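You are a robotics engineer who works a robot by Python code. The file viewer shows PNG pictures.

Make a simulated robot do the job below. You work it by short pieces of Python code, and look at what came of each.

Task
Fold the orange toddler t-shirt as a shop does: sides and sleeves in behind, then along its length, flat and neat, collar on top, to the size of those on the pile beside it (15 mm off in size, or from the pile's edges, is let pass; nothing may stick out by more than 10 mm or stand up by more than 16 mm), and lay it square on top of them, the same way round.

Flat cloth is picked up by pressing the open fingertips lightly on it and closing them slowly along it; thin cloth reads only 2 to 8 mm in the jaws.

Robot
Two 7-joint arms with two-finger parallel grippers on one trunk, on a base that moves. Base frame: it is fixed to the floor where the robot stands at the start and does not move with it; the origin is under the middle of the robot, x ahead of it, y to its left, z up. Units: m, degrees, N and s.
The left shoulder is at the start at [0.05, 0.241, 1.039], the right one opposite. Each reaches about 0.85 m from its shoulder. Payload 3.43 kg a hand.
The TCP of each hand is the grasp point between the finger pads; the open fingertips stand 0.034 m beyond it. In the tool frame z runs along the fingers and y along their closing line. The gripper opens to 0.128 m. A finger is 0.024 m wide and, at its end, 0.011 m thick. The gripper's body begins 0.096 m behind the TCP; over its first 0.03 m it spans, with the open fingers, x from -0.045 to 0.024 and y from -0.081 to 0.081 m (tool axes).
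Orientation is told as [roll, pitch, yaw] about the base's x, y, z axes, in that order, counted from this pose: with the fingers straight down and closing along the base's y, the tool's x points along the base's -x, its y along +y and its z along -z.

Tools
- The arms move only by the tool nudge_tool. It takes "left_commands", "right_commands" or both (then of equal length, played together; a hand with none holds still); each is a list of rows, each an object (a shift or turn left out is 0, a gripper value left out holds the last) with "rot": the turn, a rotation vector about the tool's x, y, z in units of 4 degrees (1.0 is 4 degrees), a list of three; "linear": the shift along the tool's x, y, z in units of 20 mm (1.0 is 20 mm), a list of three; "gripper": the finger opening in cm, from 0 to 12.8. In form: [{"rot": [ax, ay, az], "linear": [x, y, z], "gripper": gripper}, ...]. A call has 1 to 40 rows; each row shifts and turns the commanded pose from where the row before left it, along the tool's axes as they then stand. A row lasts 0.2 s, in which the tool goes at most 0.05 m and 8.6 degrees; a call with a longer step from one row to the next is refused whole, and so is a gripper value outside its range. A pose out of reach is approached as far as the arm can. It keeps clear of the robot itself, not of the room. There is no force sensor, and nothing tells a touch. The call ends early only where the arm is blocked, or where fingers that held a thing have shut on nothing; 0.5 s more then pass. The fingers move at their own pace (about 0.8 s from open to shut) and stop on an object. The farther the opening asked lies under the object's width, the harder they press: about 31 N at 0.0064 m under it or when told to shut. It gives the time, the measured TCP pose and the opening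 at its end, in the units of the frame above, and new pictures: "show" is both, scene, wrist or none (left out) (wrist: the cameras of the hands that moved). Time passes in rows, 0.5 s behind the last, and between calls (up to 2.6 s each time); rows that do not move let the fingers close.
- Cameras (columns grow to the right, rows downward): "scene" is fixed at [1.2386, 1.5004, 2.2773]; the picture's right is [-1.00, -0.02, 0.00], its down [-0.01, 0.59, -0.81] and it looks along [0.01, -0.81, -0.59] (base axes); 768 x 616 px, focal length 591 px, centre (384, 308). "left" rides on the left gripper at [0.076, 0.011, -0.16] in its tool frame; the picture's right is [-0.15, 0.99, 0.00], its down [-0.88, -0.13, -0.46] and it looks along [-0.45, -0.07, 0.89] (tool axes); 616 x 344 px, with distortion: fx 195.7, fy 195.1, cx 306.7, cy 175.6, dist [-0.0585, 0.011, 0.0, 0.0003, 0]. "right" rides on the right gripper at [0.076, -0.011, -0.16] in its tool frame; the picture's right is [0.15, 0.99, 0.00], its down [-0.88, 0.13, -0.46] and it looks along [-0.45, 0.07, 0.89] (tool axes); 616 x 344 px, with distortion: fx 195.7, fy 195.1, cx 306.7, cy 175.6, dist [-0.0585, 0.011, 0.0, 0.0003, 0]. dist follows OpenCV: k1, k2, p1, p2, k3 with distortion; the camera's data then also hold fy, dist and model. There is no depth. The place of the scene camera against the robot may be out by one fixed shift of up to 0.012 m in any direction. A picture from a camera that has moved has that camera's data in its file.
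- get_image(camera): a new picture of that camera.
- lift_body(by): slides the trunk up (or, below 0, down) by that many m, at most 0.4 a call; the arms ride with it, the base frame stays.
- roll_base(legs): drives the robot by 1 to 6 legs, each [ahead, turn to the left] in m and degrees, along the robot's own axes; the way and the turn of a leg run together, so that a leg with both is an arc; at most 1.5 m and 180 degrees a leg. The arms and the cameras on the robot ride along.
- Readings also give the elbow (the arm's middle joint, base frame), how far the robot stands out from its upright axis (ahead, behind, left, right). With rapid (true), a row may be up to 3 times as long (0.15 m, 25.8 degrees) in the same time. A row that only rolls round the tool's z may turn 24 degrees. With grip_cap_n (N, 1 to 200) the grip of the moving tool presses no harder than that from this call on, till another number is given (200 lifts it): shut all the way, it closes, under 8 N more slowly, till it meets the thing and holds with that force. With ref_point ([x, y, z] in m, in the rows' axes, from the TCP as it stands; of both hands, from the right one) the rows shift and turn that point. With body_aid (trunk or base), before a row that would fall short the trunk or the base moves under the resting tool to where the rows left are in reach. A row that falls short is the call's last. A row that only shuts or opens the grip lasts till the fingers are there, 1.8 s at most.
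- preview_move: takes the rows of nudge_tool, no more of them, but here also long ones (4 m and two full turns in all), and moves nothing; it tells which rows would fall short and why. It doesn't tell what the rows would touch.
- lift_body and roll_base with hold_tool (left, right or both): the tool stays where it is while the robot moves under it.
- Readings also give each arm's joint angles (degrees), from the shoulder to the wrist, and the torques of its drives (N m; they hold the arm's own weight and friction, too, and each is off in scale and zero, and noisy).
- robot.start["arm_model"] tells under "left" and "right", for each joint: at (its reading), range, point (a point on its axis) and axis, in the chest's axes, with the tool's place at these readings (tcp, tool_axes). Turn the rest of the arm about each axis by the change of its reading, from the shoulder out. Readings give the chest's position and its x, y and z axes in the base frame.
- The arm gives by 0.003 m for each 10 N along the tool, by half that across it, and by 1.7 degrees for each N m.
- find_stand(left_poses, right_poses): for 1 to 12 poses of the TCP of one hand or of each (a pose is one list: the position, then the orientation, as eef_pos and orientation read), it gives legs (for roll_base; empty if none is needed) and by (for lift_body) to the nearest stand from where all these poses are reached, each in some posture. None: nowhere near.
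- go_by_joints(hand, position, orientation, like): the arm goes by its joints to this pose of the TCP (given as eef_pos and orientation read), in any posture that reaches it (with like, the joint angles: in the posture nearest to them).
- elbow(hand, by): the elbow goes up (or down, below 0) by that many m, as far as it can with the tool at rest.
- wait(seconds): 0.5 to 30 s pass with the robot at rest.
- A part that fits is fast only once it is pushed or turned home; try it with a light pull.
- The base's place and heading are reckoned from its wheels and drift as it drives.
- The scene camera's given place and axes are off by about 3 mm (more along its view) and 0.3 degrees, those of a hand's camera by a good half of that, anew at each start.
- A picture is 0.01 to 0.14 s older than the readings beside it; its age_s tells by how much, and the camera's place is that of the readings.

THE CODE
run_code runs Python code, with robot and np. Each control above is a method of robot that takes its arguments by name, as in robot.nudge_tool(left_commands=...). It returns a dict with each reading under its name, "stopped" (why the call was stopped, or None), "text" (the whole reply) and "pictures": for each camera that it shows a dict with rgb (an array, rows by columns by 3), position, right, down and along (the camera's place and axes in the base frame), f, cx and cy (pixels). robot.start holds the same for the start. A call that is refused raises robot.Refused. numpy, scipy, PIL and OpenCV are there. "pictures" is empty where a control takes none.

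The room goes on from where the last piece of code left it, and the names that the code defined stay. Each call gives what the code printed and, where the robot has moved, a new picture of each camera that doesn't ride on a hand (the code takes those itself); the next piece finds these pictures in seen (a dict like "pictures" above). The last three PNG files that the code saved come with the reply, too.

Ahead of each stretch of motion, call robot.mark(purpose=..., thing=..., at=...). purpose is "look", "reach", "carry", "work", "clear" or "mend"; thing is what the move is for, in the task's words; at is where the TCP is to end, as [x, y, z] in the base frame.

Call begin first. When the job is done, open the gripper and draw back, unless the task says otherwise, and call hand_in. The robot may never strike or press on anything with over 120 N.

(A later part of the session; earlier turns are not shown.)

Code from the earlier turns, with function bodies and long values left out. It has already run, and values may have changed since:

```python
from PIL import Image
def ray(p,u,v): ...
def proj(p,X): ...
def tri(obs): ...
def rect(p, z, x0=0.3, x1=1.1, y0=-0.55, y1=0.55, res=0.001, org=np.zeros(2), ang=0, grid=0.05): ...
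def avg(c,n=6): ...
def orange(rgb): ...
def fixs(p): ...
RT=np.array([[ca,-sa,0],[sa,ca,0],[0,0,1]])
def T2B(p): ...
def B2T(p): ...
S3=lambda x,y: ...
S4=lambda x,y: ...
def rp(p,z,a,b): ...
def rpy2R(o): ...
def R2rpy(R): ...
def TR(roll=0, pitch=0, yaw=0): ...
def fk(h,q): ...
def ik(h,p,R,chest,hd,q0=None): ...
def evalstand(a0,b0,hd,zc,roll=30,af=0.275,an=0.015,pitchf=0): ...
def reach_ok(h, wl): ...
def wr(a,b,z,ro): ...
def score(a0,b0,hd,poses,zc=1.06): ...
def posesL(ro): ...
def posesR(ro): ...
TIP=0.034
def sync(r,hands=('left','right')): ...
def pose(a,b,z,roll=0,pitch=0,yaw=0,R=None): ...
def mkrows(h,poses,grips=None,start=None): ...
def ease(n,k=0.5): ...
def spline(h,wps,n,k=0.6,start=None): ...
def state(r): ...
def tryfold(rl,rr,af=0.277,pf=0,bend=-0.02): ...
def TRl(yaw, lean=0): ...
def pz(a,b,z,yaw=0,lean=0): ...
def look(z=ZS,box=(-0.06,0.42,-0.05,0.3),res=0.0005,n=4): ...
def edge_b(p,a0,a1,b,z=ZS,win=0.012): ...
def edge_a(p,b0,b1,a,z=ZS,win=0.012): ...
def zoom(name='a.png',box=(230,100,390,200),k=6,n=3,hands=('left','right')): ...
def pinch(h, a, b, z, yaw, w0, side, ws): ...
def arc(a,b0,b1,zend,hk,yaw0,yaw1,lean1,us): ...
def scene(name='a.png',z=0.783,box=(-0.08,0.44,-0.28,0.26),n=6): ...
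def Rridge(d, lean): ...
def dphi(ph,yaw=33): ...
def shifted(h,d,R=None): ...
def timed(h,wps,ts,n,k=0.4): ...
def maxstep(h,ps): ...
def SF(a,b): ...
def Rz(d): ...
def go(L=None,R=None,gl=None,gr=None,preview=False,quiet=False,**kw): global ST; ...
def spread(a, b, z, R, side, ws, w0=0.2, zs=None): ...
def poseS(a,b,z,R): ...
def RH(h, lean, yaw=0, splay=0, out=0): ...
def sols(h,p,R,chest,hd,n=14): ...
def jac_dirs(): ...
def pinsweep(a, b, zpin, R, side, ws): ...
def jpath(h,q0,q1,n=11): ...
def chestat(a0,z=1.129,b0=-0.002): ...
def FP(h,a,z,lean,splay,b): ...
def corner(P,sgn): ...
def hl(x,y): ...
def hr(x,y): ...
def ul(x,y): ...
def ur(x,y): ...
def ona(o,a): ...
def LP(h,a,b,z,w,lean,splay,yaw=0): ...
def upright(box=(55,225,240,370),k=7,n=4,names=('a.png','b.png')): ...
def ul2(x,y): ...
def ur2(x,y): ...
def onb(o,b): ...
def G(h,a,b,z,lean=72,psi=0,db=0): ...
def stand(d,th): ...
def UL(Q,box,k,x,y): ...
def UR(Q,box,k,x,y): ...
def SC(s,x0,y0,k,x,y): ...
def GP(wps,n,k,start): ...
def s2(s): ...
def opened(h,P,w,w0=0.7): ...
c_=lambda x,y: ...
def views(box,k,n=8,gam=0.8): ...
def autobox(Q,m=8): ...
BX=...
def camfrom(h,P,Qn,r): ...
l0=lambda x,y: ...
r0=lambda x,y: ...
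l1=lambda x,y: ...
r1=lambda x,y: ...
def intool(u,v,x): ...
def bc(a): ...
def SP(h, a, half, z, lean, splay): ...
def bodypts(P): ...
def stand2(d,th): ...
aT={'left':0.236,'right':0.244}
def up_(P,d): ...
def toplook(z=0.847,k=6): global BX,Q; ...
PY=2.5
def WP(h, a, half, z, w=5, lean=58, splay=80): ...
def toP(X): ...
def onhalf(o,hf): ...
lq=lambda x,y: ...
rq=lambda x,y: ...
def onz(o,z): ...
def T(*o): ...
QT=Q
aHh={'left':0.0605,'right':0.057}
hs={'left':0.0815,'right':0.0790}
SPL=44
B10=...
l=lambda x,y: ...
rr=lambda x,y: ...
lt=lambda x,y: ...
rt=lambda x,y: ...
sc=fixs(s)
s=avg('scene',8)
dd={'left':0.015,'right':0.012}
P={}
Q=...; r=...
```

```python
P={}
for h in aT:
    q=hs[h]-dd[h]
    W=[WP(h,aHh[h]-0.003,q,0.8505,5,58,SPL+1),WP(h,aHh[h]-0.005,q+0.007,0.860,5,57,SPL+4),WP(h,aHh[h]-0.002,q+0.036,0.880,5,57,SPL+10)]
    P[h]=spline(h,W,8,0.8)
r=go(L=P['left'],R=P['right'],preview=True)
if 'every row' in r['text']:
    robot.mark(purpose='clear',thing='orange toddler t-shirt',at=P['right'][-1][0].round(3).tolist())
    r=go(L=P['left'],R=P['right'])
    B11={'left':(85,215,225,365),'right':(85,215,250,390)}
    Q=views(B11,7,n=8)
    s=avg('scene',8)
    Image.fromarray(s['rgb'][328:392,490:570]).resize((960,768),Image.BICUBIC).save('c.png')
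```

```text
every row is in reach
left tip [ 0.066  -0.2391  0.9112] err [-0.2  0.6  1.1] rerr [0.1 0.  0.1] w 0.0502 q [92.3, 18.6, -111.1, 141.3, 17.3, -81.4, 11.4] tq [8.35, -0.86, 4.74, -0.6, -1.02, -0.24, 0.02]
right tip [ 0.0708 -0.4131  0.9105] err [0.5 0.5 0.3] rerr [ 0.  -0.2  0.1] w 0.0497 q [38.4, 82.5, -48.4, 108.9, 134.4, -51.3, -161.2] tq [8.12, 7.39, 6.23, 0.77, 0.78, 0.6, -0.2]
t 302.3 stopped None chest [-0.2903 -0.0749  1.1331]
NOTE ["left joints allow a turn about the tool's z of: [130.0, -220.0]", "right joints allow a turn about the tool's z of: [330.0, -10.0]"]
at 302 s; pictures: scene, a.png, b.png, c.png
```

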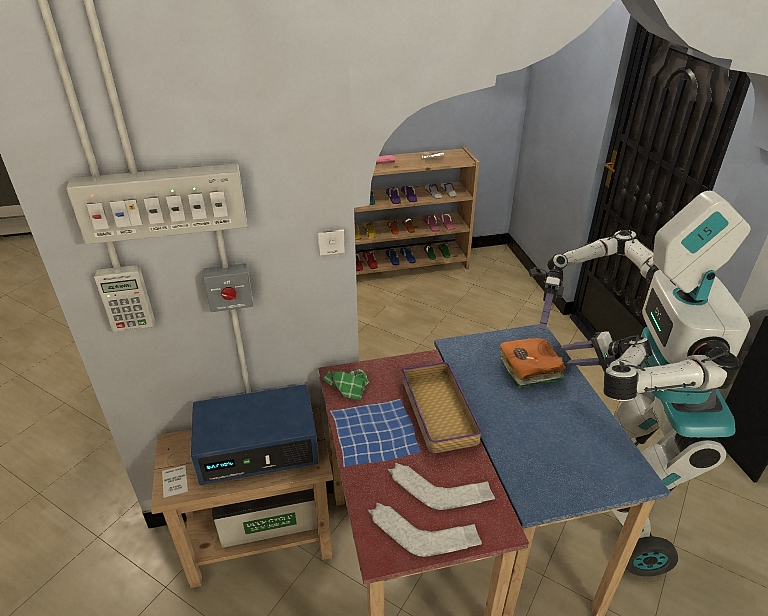

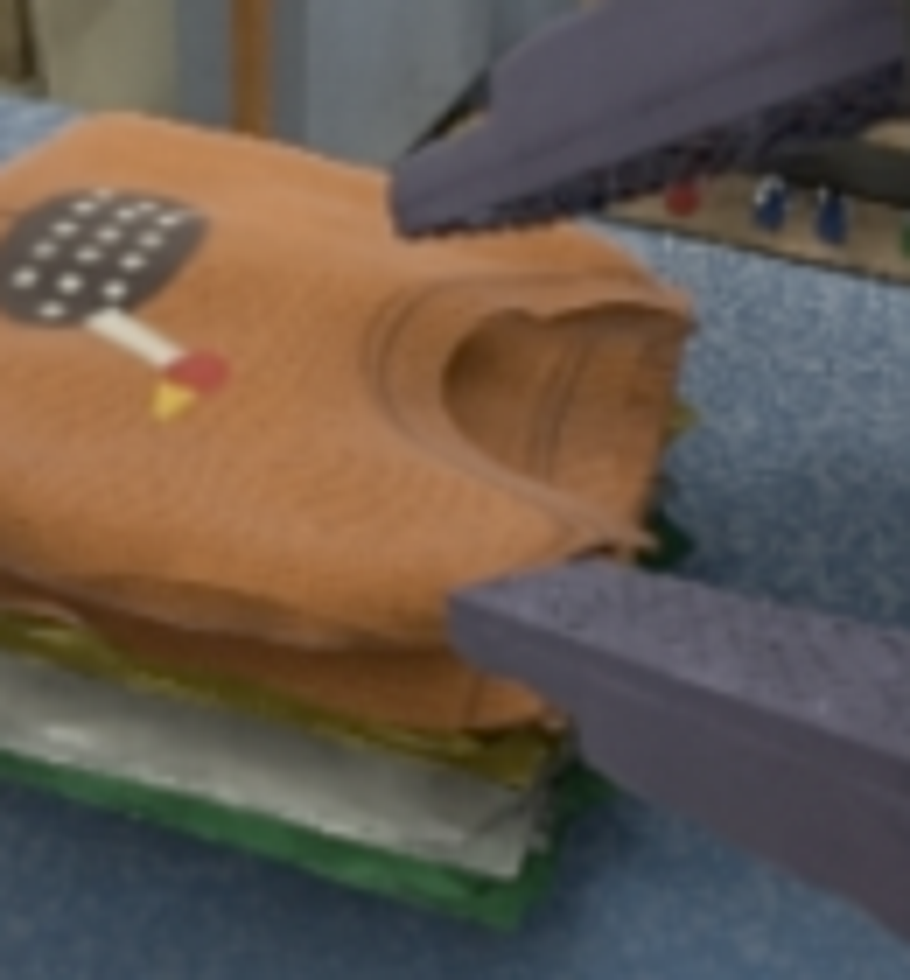

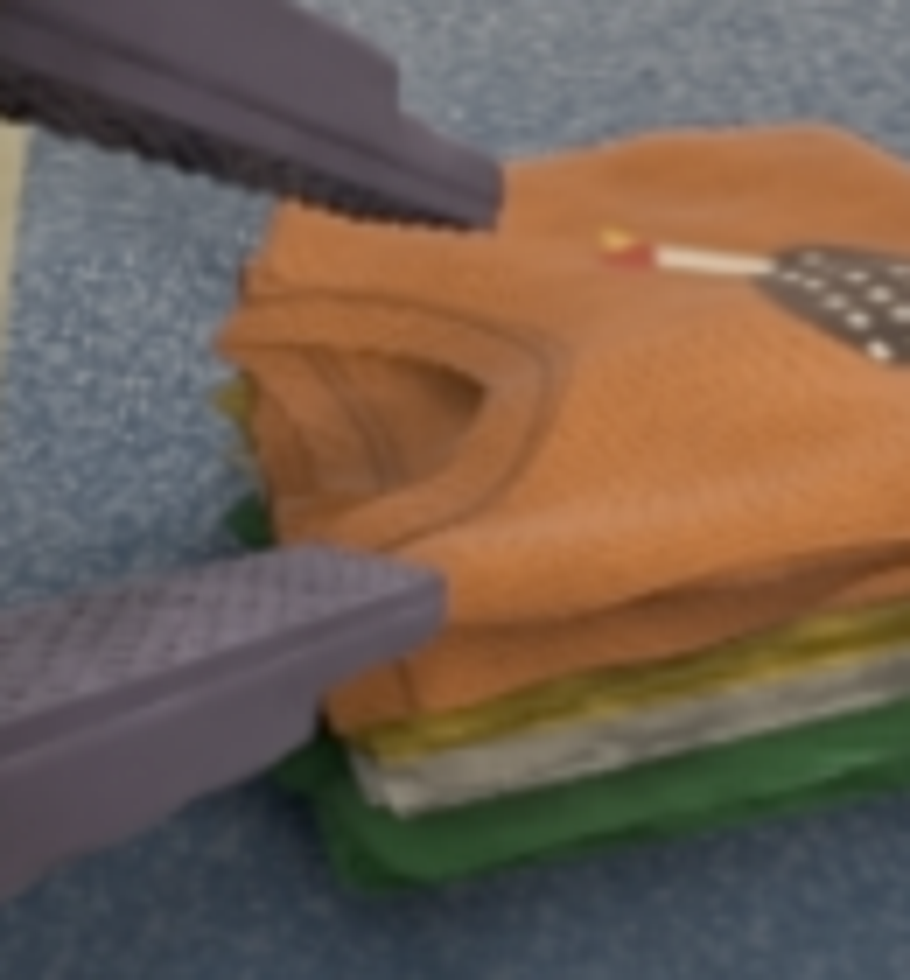

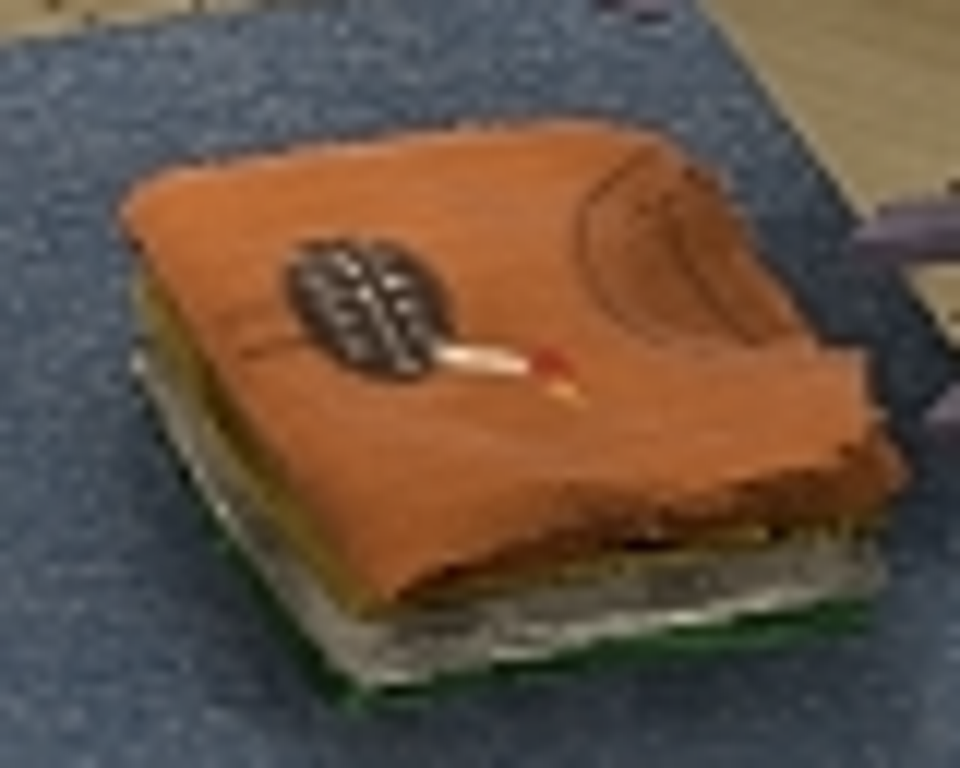

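```python
QS=Q;BS=B11
l=lambda x,y:UL(QS,BS['left'],7,x,y); rr=lambda x,y:UR(QS,BS['right'],7,x,y)
for nm,f,pts in (('L',l,((565,722),(470,728),(380,722),(250,683),(130,652),(50,606))),('R',rr,((340,735),(413,711),(500,699),(600,667),(750,636),(880,605)))):
    for x,y in pts: print(nm,[onz(f(x,y),z)[:2] for z in(0.842,0.846,0.850)])
print('collar tip L',T(l(657,547),rr(216,345)),'collar front',T(l(443,385),rr(484,397)),'outer',T(l(363,365),rr(575,365)))
print('neck base',T(l(97,316),rr(775,265)),'head',T(l(197,372),rr(628,257)))
for a_,b_ in (((171,216),(879,350)),((151,239),(858,319))): print('dot',T(l(*a_),rr(*b_)))
print('left ridge from right cam',[[onhalf(rr(x,y),hf) for hf in(0.06,0.075)] for x,y in((520,163),(600,150),(660,132),(750,127),(810,124))])
print('right ridge from left cam',[[onhalf(l(x,y),hf) for hf in(-0.06,-0.075)] for x,y in((120,114),(230,133),(370,170),(590,230),(640,270))])
print('right crest from right cam',[[onhalf(rr(x,y),hf) for hf in(-0.06,-0.07)] for x,y in((500,530),(600,505),(720,485),(850,460))])
sc=fixs(s)
print('right ridge from scene',[[onhalf(SC(sc,490,328,12,x,y),hf) for hf in(-0.065,-0.075)] for x,y in((180,172),(300,155),(450,130),(560,121),(630,127))])
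```

```text
L [array([0.0538, 0.0813]), array([0.0535, 0.0851]), array([0.0532, 0.0889])]
L [array([0.07  , 0.0876]), array([0.0694, 0.0913]), array([0.0687, 0.095 ])]
L [array([0.0858, 0.0908]), array([0.0848, 0.0944]), array([0.0837, 0.098 ])]
L [array([0.111 , 0.0886]), array([0.1094, 0.0922]), array([0.1078, 0.0959])]
L [array([0.1344, 0.0877]), array([0.1323, 0.0913]), array([0.1302, 0.095 ])]
L [array([0.1536, 0.081 ]), array([0.1511, 0.0848]), array([0.1486, 0.0886])]
R [array([ 0.0506, -0.0863]), array([ 0.0503, -0.0901]), array([ 0.05  , -0.0938])]
R [array([ 0.0645, -0.0843]), array([ 0.0639, -0.0881]), array([ 0.0633, -0.0919])]
R [array([ 0.0802, -0.0859]), array([ 0.0793, -0.0896]), array([ 0.0783, -0.0934])]
R [array([ 0.0998, -0.0834]), array([ 0.0984, -0.0872]), array([ 0.0971, -0.091 ])]
R [array([ 0.1284, -0.0838]), array([ 0.1264, -0.0876]), array([ 0.1244, -0.0914])]
R [array([ 0.1543, -0.0832]), array([ 0.1517, -0.0871]), array([ 0.1491, -0.0909])]
collar tip L (array([0.0444, 0.0395, 0.8528]), [0.0001, 0.0001]) collar front (array([ 0.1012, -0.0044,  0.8516]), [0.0002, 0.0002]) outer (array([ 0.1216, -0.0034,  0.854 ]), [0.0014, 0.0014])
neck base (array([0.1777, 0.0114, 0.8616]), [0.0002, 0.0002]) head (array([0.1471, 0.0264, 0.8628]), [0.0004, 0.0004])
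dot (array([ 0.1798, -0.0337,  0.8645]), [0.0014, 0.0014])
dot (array([ 0.1805, -0.0219,  0.8645]), [0.0002, 0.0002])
left ridge from right cam [[array([0.1306, 0.06  , 0.8769]), array([0.135 , 0.075 , 0.8699])], [array([0.1521, 0.06  , 0.8764]), array([0.1575, 0.075 , 0.8694])], [array([0.1684, 0.06  , 0.8783]), array([0.1746, 0.075 , 0.8714])], [array([0.1933, 0.06  , 0.8751]), array([0.2006, 0.075 , 0.868 ])], [array([0.2102, 0.06  , 0.8728]), array([0.2184, 0.075 , 0.8656])]]
right ridge from left cam [[array([ 0.2067, -0.06  ,  0.8779]), array([ 0.2147, -0.075 ,  0.8708])], [array([ 0.1762, -0.06  ,  0.8784]), array([ 0.1827, -0.075 ,  0.8714])], [array([ 0.1381, -0.06  ,  0.8755]), array([ 0.1428, -0.075 ,  0.8684])], [array([ 0.0789, -0.06  ,  0.8707]), array([ 0.0808, -0.075 ,  0.8633])], [array([ 0.0645, -0.06  ,  0.8621]), array([ 0.0657, -0.075 ,  0.8543])]]
right crest from right cam [[array([ 0.0886, -0.06  ,  0.8589]), array([ 0.086 , -0.07  ,  0.8673])], [array([ 0.1083, -0.06  ,  0.8599]), array([ 0.1047, -0.07  ,  0.8683])], [array([ 0.1323, -0.06  ,  0.8587]), array([ 0.1275, -0.07  ,  0.8671])], [array([ 0.1589, -0.06  ,  0.8582]), array([ 0.1527, -0.07  ,  0.8666])]]
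right ridge from scene [[array([ 0.2396, -0.065 ,  0.8851]), array([ 0.234, -0.075,  0.876])], [array([ 0.1989, -0.065 ,  0.8834]), array([ 0.193 , -0.075 ,  0.8743])], [array([ 0.1477, -0.065 ,  0.8828]), array([ 0.1414, -0.075 ,  0.8737])], [array([ 0.1092, -0.065 ,  0.8785]), array([ 0.1027, -0.075 ,  0.8694])], [array([ 0.0837, -0.065 ,  0.8708]), array([ 0.077 , -0.075 ,  0.8617])]]
at 302 s; pictures: none, as the robot has not moved
```

```python
P={}
for h in aT:
    W=[WP(h,0.110,0.092,0.925,5,54,36),SP(h,0.215,0.060,0.995,48,8)]
    P[h]=spline(h,W,13,0.6)
    print(maxstep(h,P[h]))
r=go(L=P['left'],R=P['right'],preview=True)
if 'every row' in r['text']:
    robot.mark(purpose='clear',thing='orange toddler t-shirt',at=P['right'][-1][0].round(3).tolist())
    r=go(L=P['left'],R=P['right'])
    Q=toplook();QT=Q
```

```text
(np.float64(0.017), np.float64(5.0))
(np.float64(0.018), np.float64(5.0))
every row is in reach
left tip [ 0.2135 -0.2476  0.9958] err [-0.   0.3  0.8] rerr [0.1 0.1 0.1] w 0.0502 q [99.2, 2.8, -90.1, 100.8, 53.0, -102.8, 13.7] tq [11.6, 0.44, 6.06, -1.92, -0.89, -0.18, -0.03]
right tip [ 0.2198 -0.392   0.995 ] err [-0.  -0.5  0. ] rerr [0.2 0.1 0.2] w 0.0497 q [68.7, 54.3, -55.4, 117.2, 61.8, -69.0, -58.1] tq [12.68, 2.38, 6.84, 0.13, -0.24, 0.97, -0.21]
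t 305.3 stopped None chest [-0.2902 -0.0749  1.1315]
NOTE ["left joints allow a turn about the tool's z of: [200.0, -170.0]", "right joints allow a turn about the tool's z of: [290.0, -120.0]"]
{'left': (114, 310, 72, 294), 'right': (111, 309, 316, 545)}
at 305 s; pictures: scene, a.png, b.png, c.png
```

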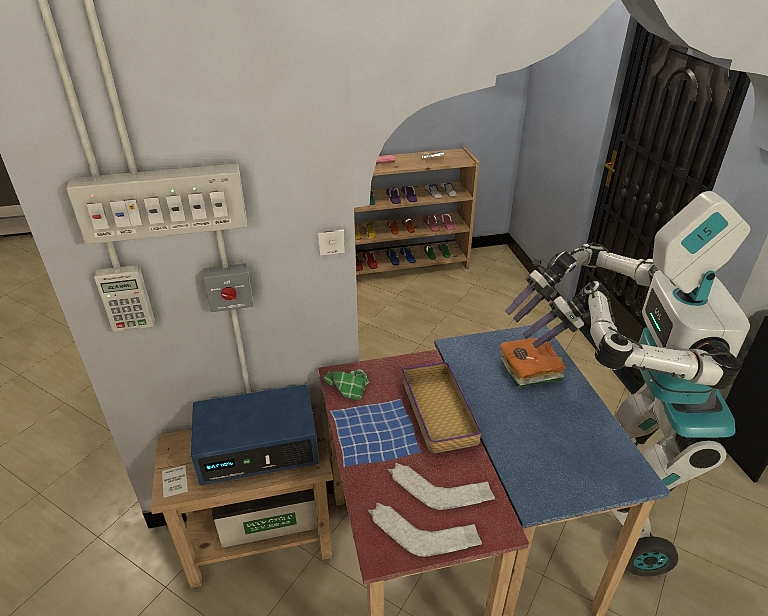

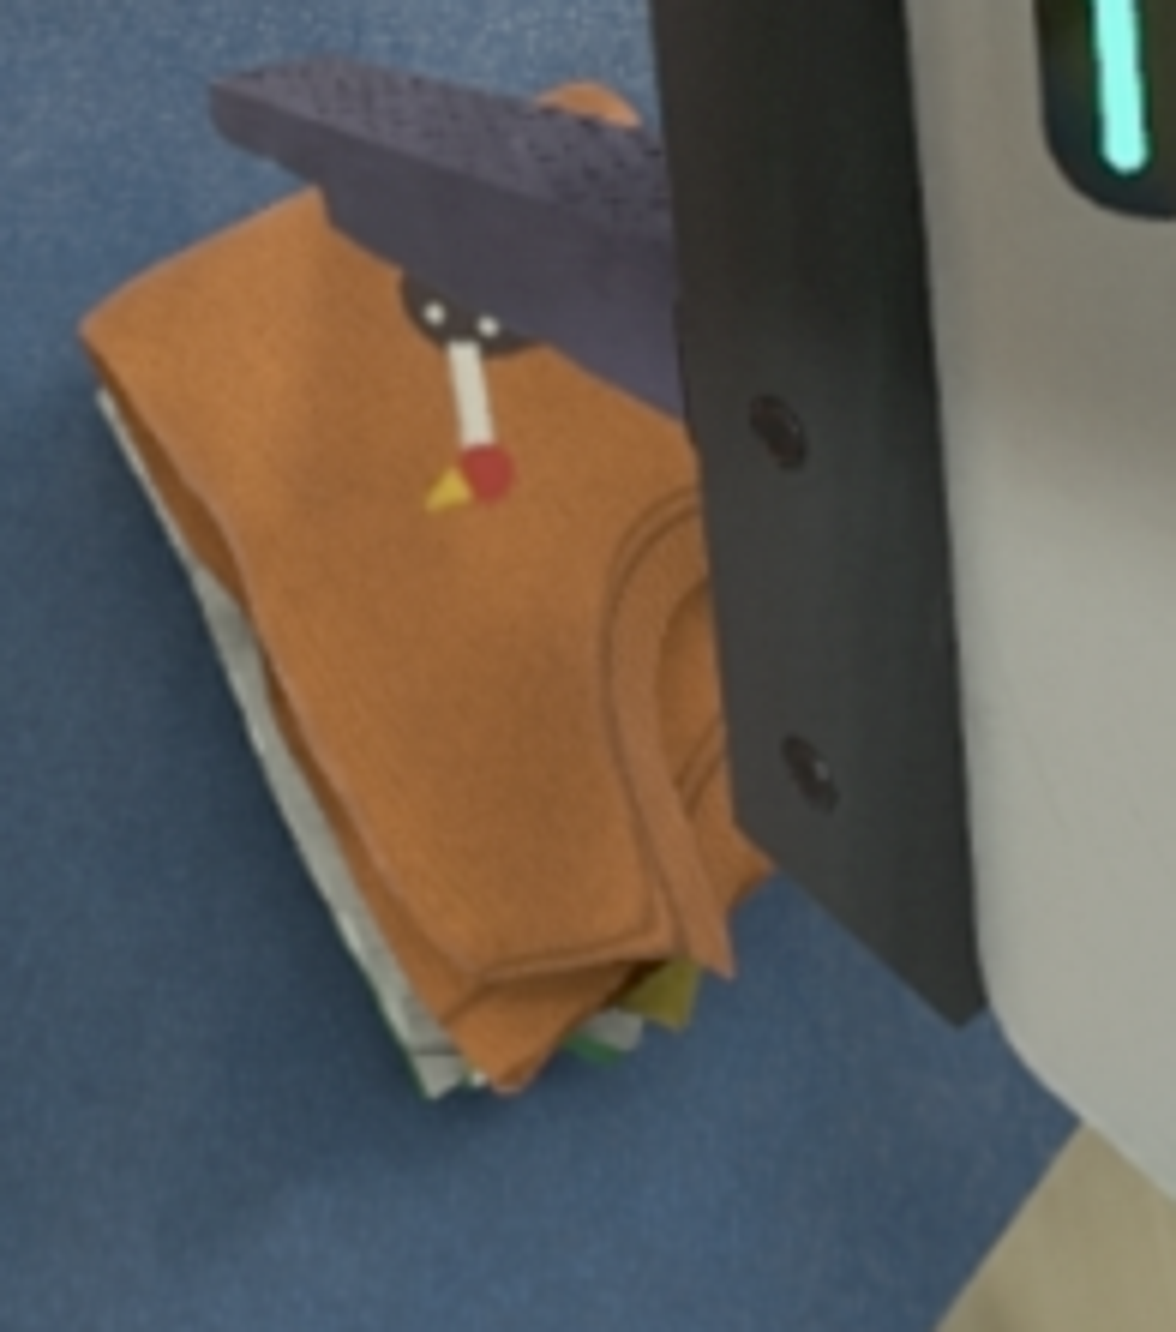

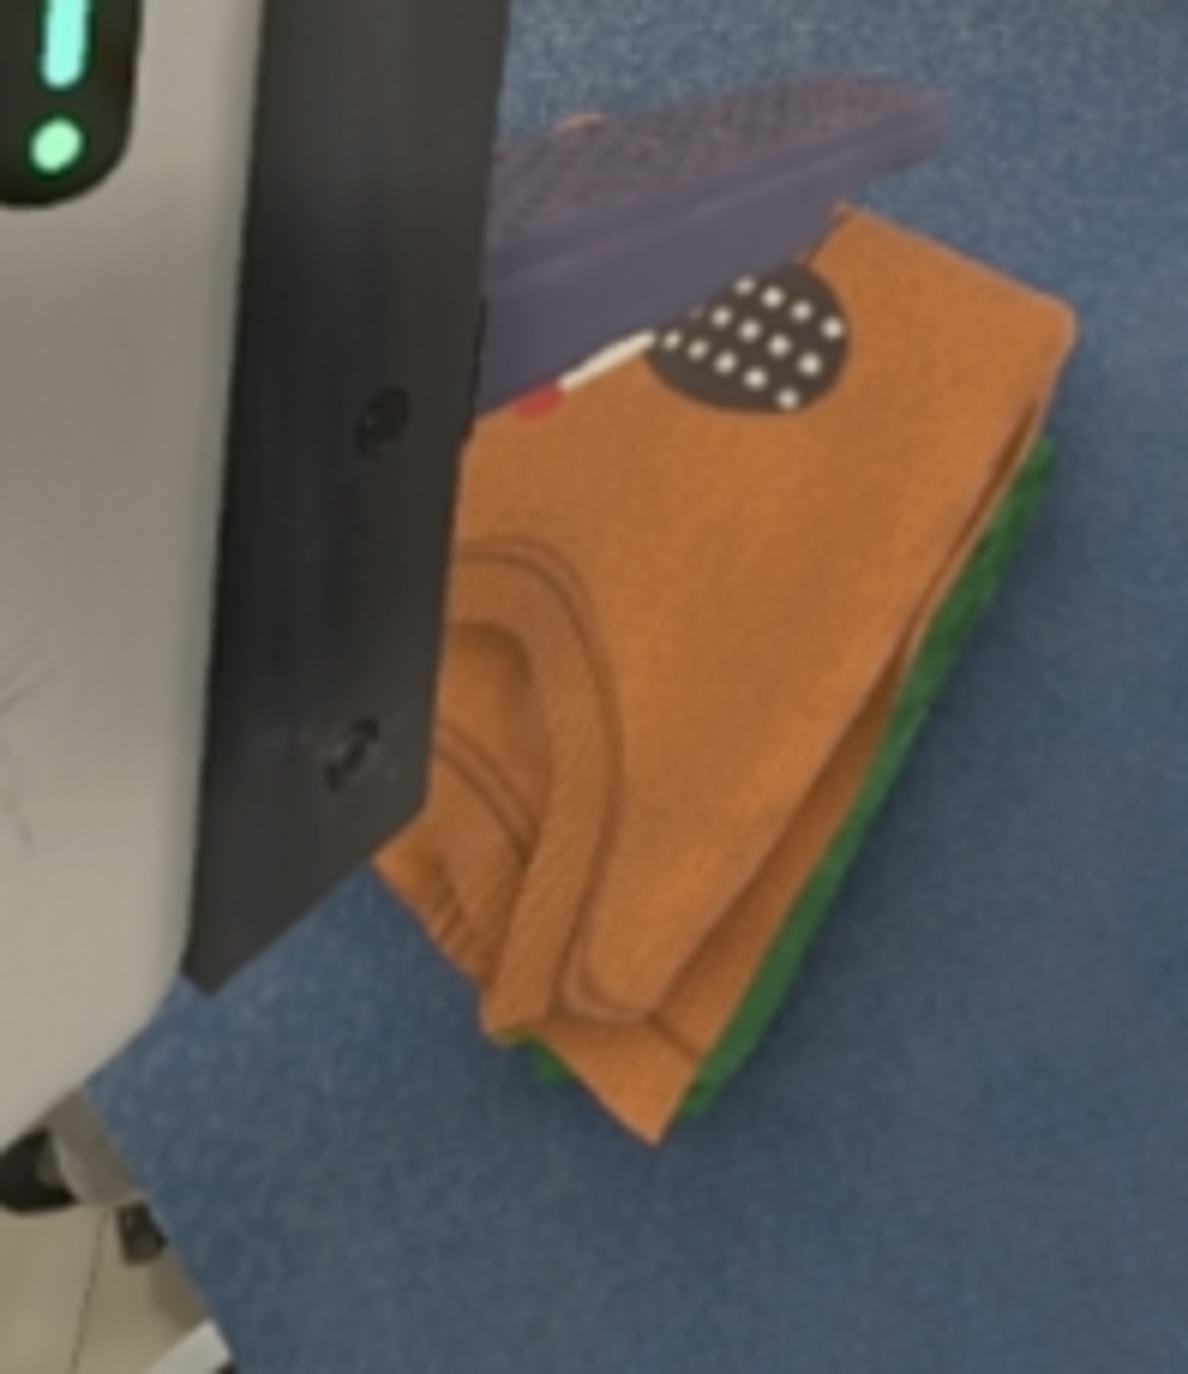

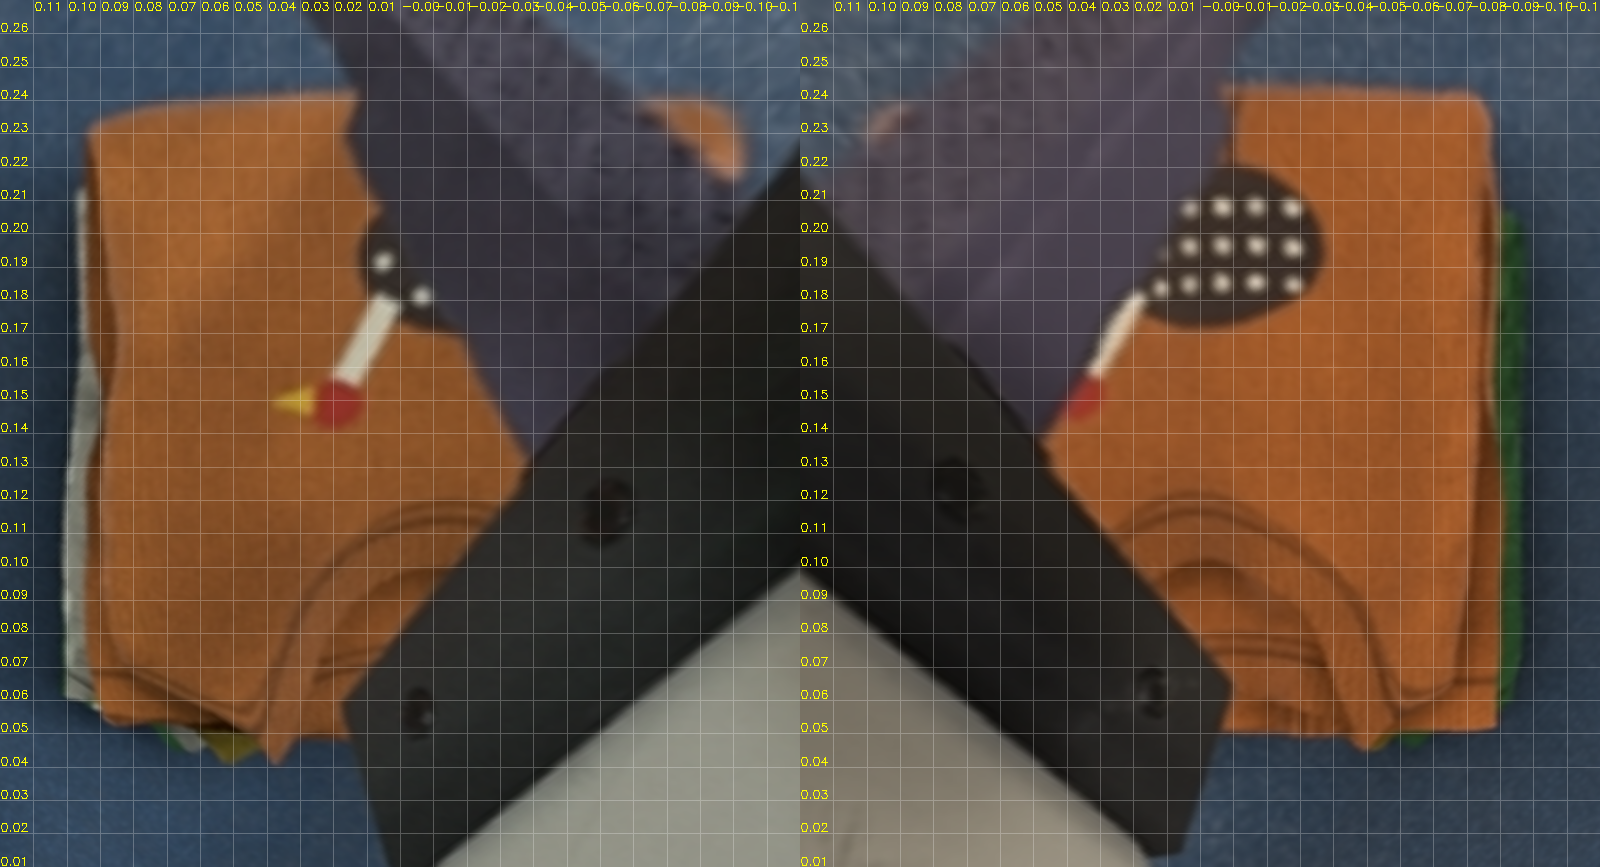

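```python
def QP(h,a,half,z,out=12,lean=0,splay=0):
    # inner lower edge of the fingertips (mid-way between the two fingers), pile frame
    sg=1 if h=='left' else -1;R=RH(h,lean,PY,splay,out)
    c=np.array([0,bc(0),z])+Rz(PY)@np.array([a,sg*half,0])
    tip=T2B(c)+R[:,0]*0.012
    return (tip-R[:,2]*TIP,R)
for h in aT:
    p,R=QP(h,0.15,0.08,0.8415);print(h,toP(p+R[:,2]*TIP).round(4),(Rz(-PY)@RT.T@R).round(2).tolist())
aQ={'left':0.1525,'right':0.1475}
P={}
for h in aT:
    W=[QP(h,0.170,0.098,0.935,8,18,3),QP(h,aQ[h],0.108,0.870,12),QP(h,aQ[h],0.104,0.8425,12)]
    P[h]=spline(h,W,13,0.7)
    print(maxstep(h,P[h]))
PP={h:P[h]+[QP(h,aQ[h],0.076,0.8415)] for h in aT}
r=go(L=PP['left'],R=PP['right'],preview=True)
```

```text
left [0.15   0.0917 0.839 ] [[-0.0, 1.0, 0.0], [0.98, 0.0, -0.21], [-0.21, -0.0, -0.98]]
right [ 0.15   -0.0917  0.839 ] [[-0.0, -1.0, -0.0], [-0.98, 0.0, 0.21], [-0.21, 0.0, -0.98]]
(np.float64(0.017), np.float64(6.0))
(np.float64(0.017), np.float64(6.0))
every row is in reach
at 305 s; pictures: scene
```

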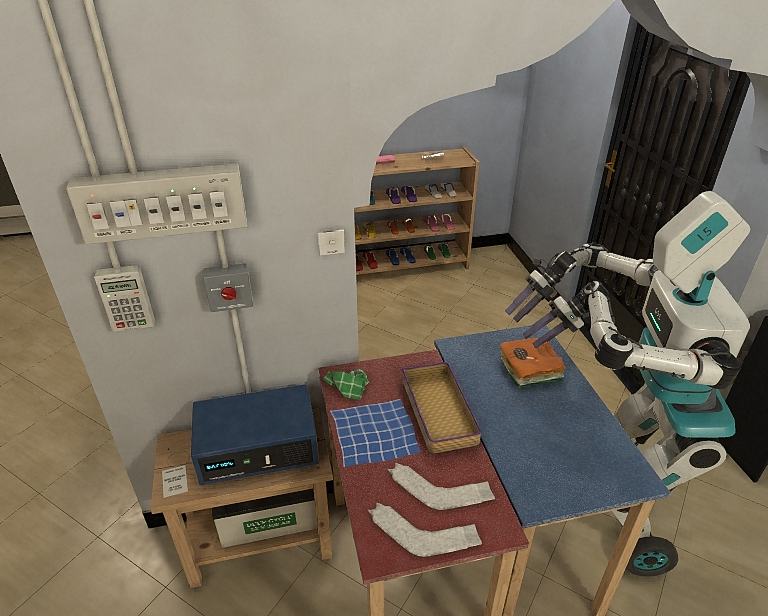

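```python
P={}
for h in aT:
    W=[QP(h,0.170,0.098,0.935,8,18,3),QP(h,aQ[h],0.108,0.870,12),QP(h,aQ[h],0.103,0.8440,12),QP(h,aQ[h],0.096,0.8415,12),QP(h,aQ[h],0.083,0.8413,12)]
    P[h]=spline(h,W[:3],12,0.6)+spline(h,W[3:],4,0.3,start=W[2])
g=[6,7,8,9.2]+[None]*12
r=go(L=P['left'],R=P['right'],gl=g,gr=g,preview=True)
if 'every row' in r['text']:
    robot.mark(purpose='work',thing='orange toddler t-shirt: square up the side edges',at=P['right'][-1][0].round(3).tolist())
    r=go(L=P['left'],R=P['right'],gl=g,gr=g)
    Q={c:avg(c,1) for c in('left','right')};BQ=autobox(Q,2);print(BQ)
    Q={c:avg(c,6) for c in('left','right')}
    for c,n in(('left','a.png'),('right','b.png')):
        b=BQ[c];im=Q[c]['rgb'][b[0]:b[1],b[2]:b[3]];Image.fromarray(im).resize((im.shape[1]*5,im.shape[0]*5),Image.BICUBIC).save(n)
    s=avg('scene',8)
    Image.fromarray(s['rgb'][328:392,490:570]).resize((960,768),Image.BICUBIC).save('c.png')
```

```text
every row is in reach
left tip [ 0.1482 -0.2276  0.8393] err [-0.1  0.3  0.5] rerr [ 0.3 -0.1  0. ] w 0.0918 q [76.0, 16.0, -78.0, 92.6, 76.0, -86.7, 2.8] tq [12.59, -1.68, 6.42, -0.29, 0.03, 0.25, -0.03]
right tip [ 0.1511 -0.4176  0.8383] err [-0.4  0.2 -0.5] rerr [-0.3 -0.1 -0. ] w 0.0923 q [70.0, 39.1, -64.0, 81.6, 83.8, -96.2, -69.7] tq [15.51, 1.43, 5.83, 1.31, 0.67, 0.32, -0.13]
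t 308.8 stopped None chest [-0.2903 -0.0749  1.1334]
NOTE ["left joints allow a turn about the tool's z of: [170.0, -180.0]", "right joints allow a turn about the tool's z of: [240.0, -100.0]"]
{'left': (118, 277, 182, 425), 'right': (112, 281, 189, 430)}
at 309 s; pictures: scene, a.png, b.png, c.png
```

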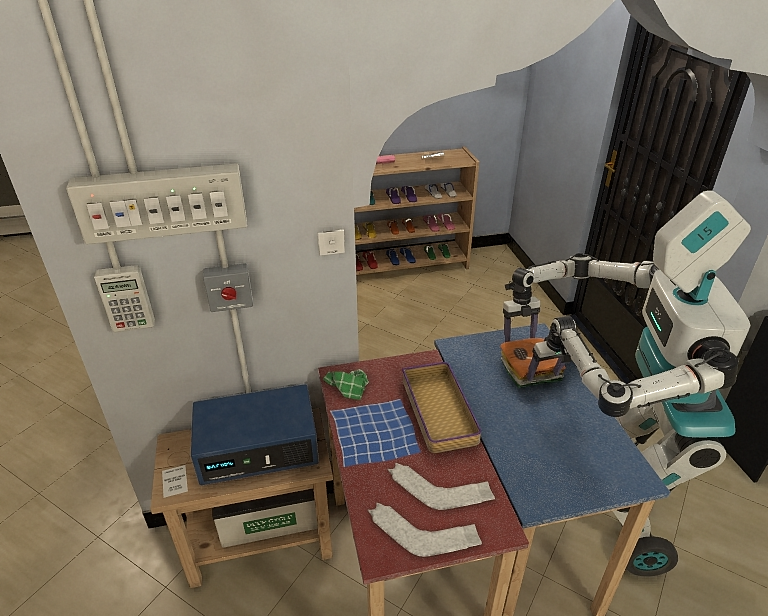

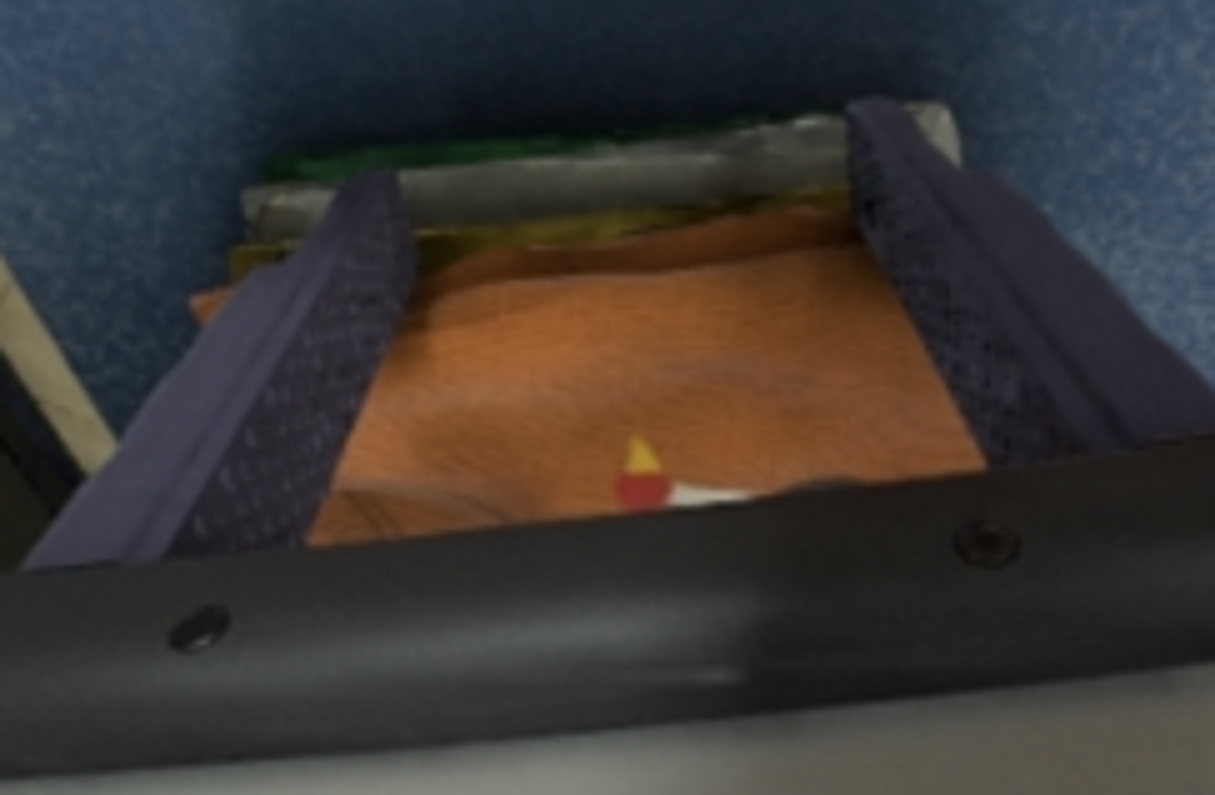

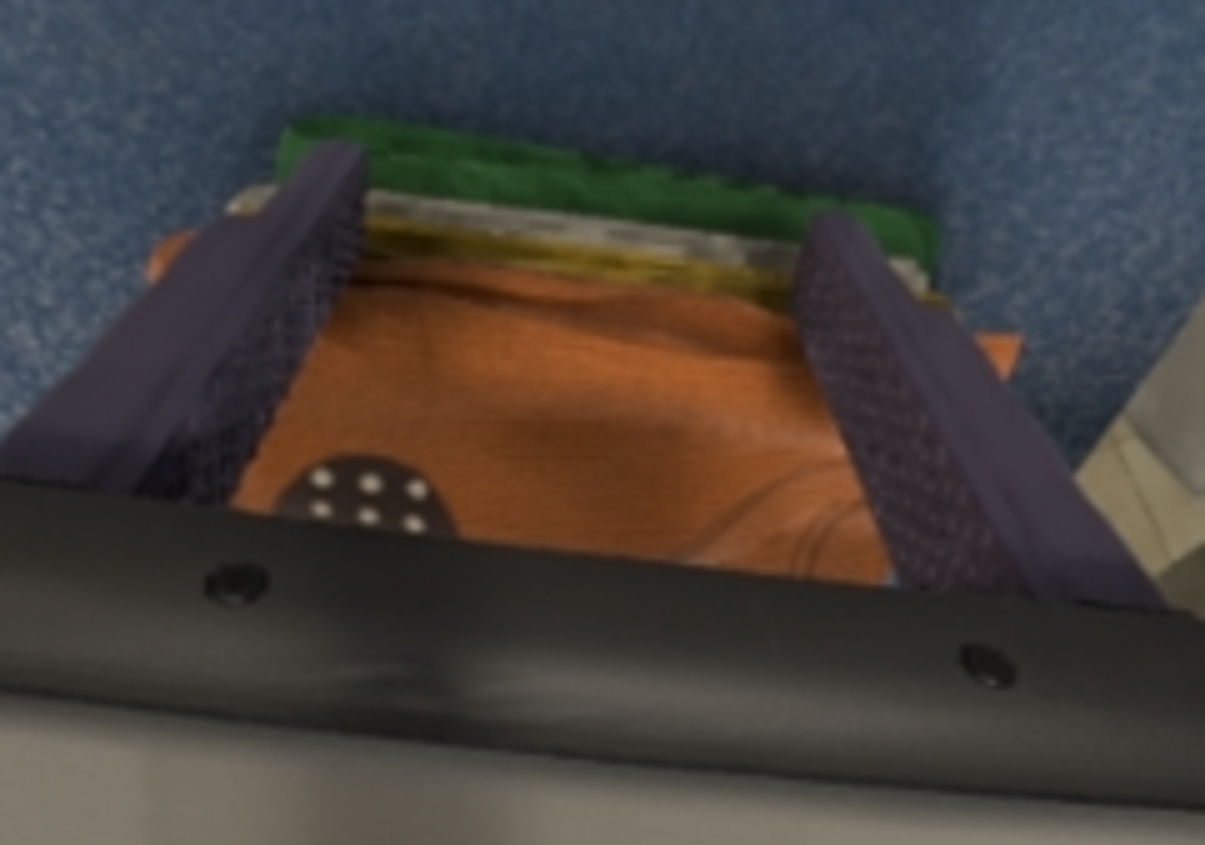

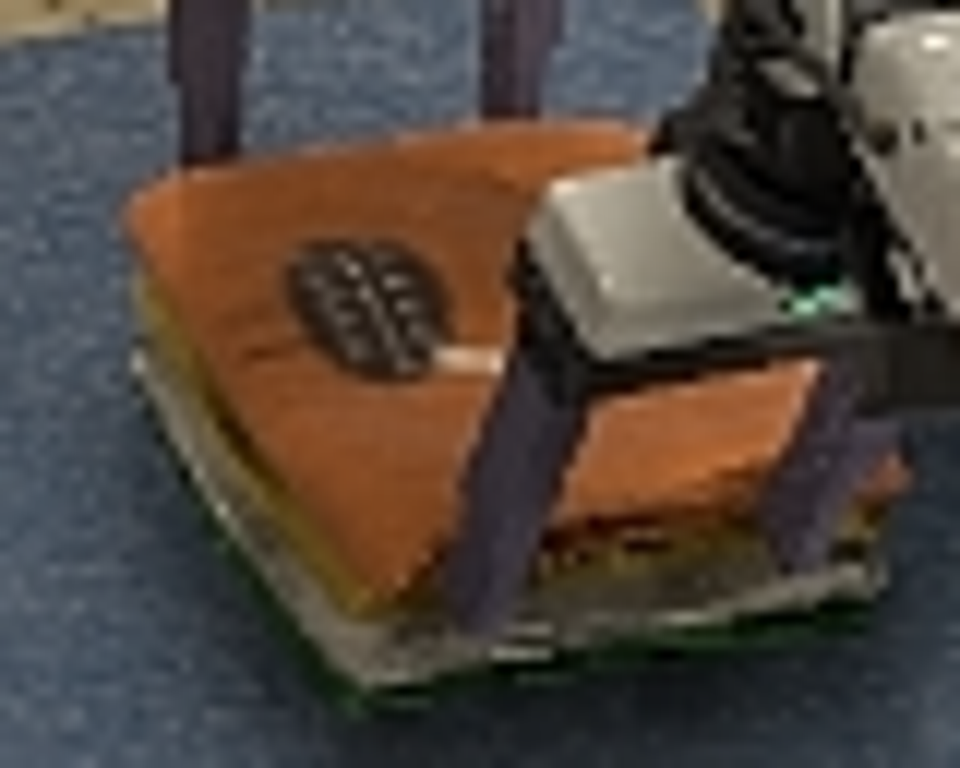

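```python
def wristshots(k=5):
    global Q,BQ
    Q={c:avg(c,6) for c in('left','right')};BQ=autobox(Q,2)
    for c,n in(('left','a.png'),('right','b.png')):
        b=BQ[c];im=Q[c]['rgb'][b[0]:b[1],b[2]:b[3]];Image.fromarray(im).resize((im.shape[1]*k,im.shape[0]*k),Image.BICUBIC).save(n)
def sceneshot():
    global s
    s=avg('scene',8)
    Image.fromarray(s['rgb'][328:392,490:570]).resize((960,768),Image.BICUBIC).save('c.png')
P={h:spline(h,[QP(h,aQ[h],0.0745 if h=='left' else 0.0755,0.8413 if h=='left' else 0.8420,12)],3,0.5) for h in aT}
robot.mark(purpose='work',thing='orange toddler t-shirt: square up the side edges',at=P['right'][-1][0].round(3).tolist())
r=go(L=P['left'],R=P['right'])
wristshots();sceneshot()
```

```text
left tip [ 0.1487 -0.2361  0.8402] err [0.  0.4 1.4] rerr [ 0.2 -0.1  0. ] w 0.0918 q [76.3, 14.5, -78.0, 90.9, 75.9, -86.7, 2.6] tq [12.1, -1.82, 6.26, -0.04, -0.01, 0.38, -0.01]
right tip [ 0.1512 -0.4093  0.8394] err [ 0.1  1.  -0.1] rerr [-0.3 -0.1  0.1] w 0.0923 q [70.1, 38.5, -64.1, 82.2, 83.7, -96.4, -68.5] tq [15.66, 1.1, 6.32, 1.45, 0.61, 0.39, -0.15]
t 309.9 stopped None chest [-0.2903 -0.0749  1.1334]
NOTE ["left joints allow a turn about the tool's z of: [170.0, -180.0]", "right joints allow a turn about the tool's z of: [240.0, -100.0]"]
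at 310 s; pictures: scene, a.png, b.png, c.png
```

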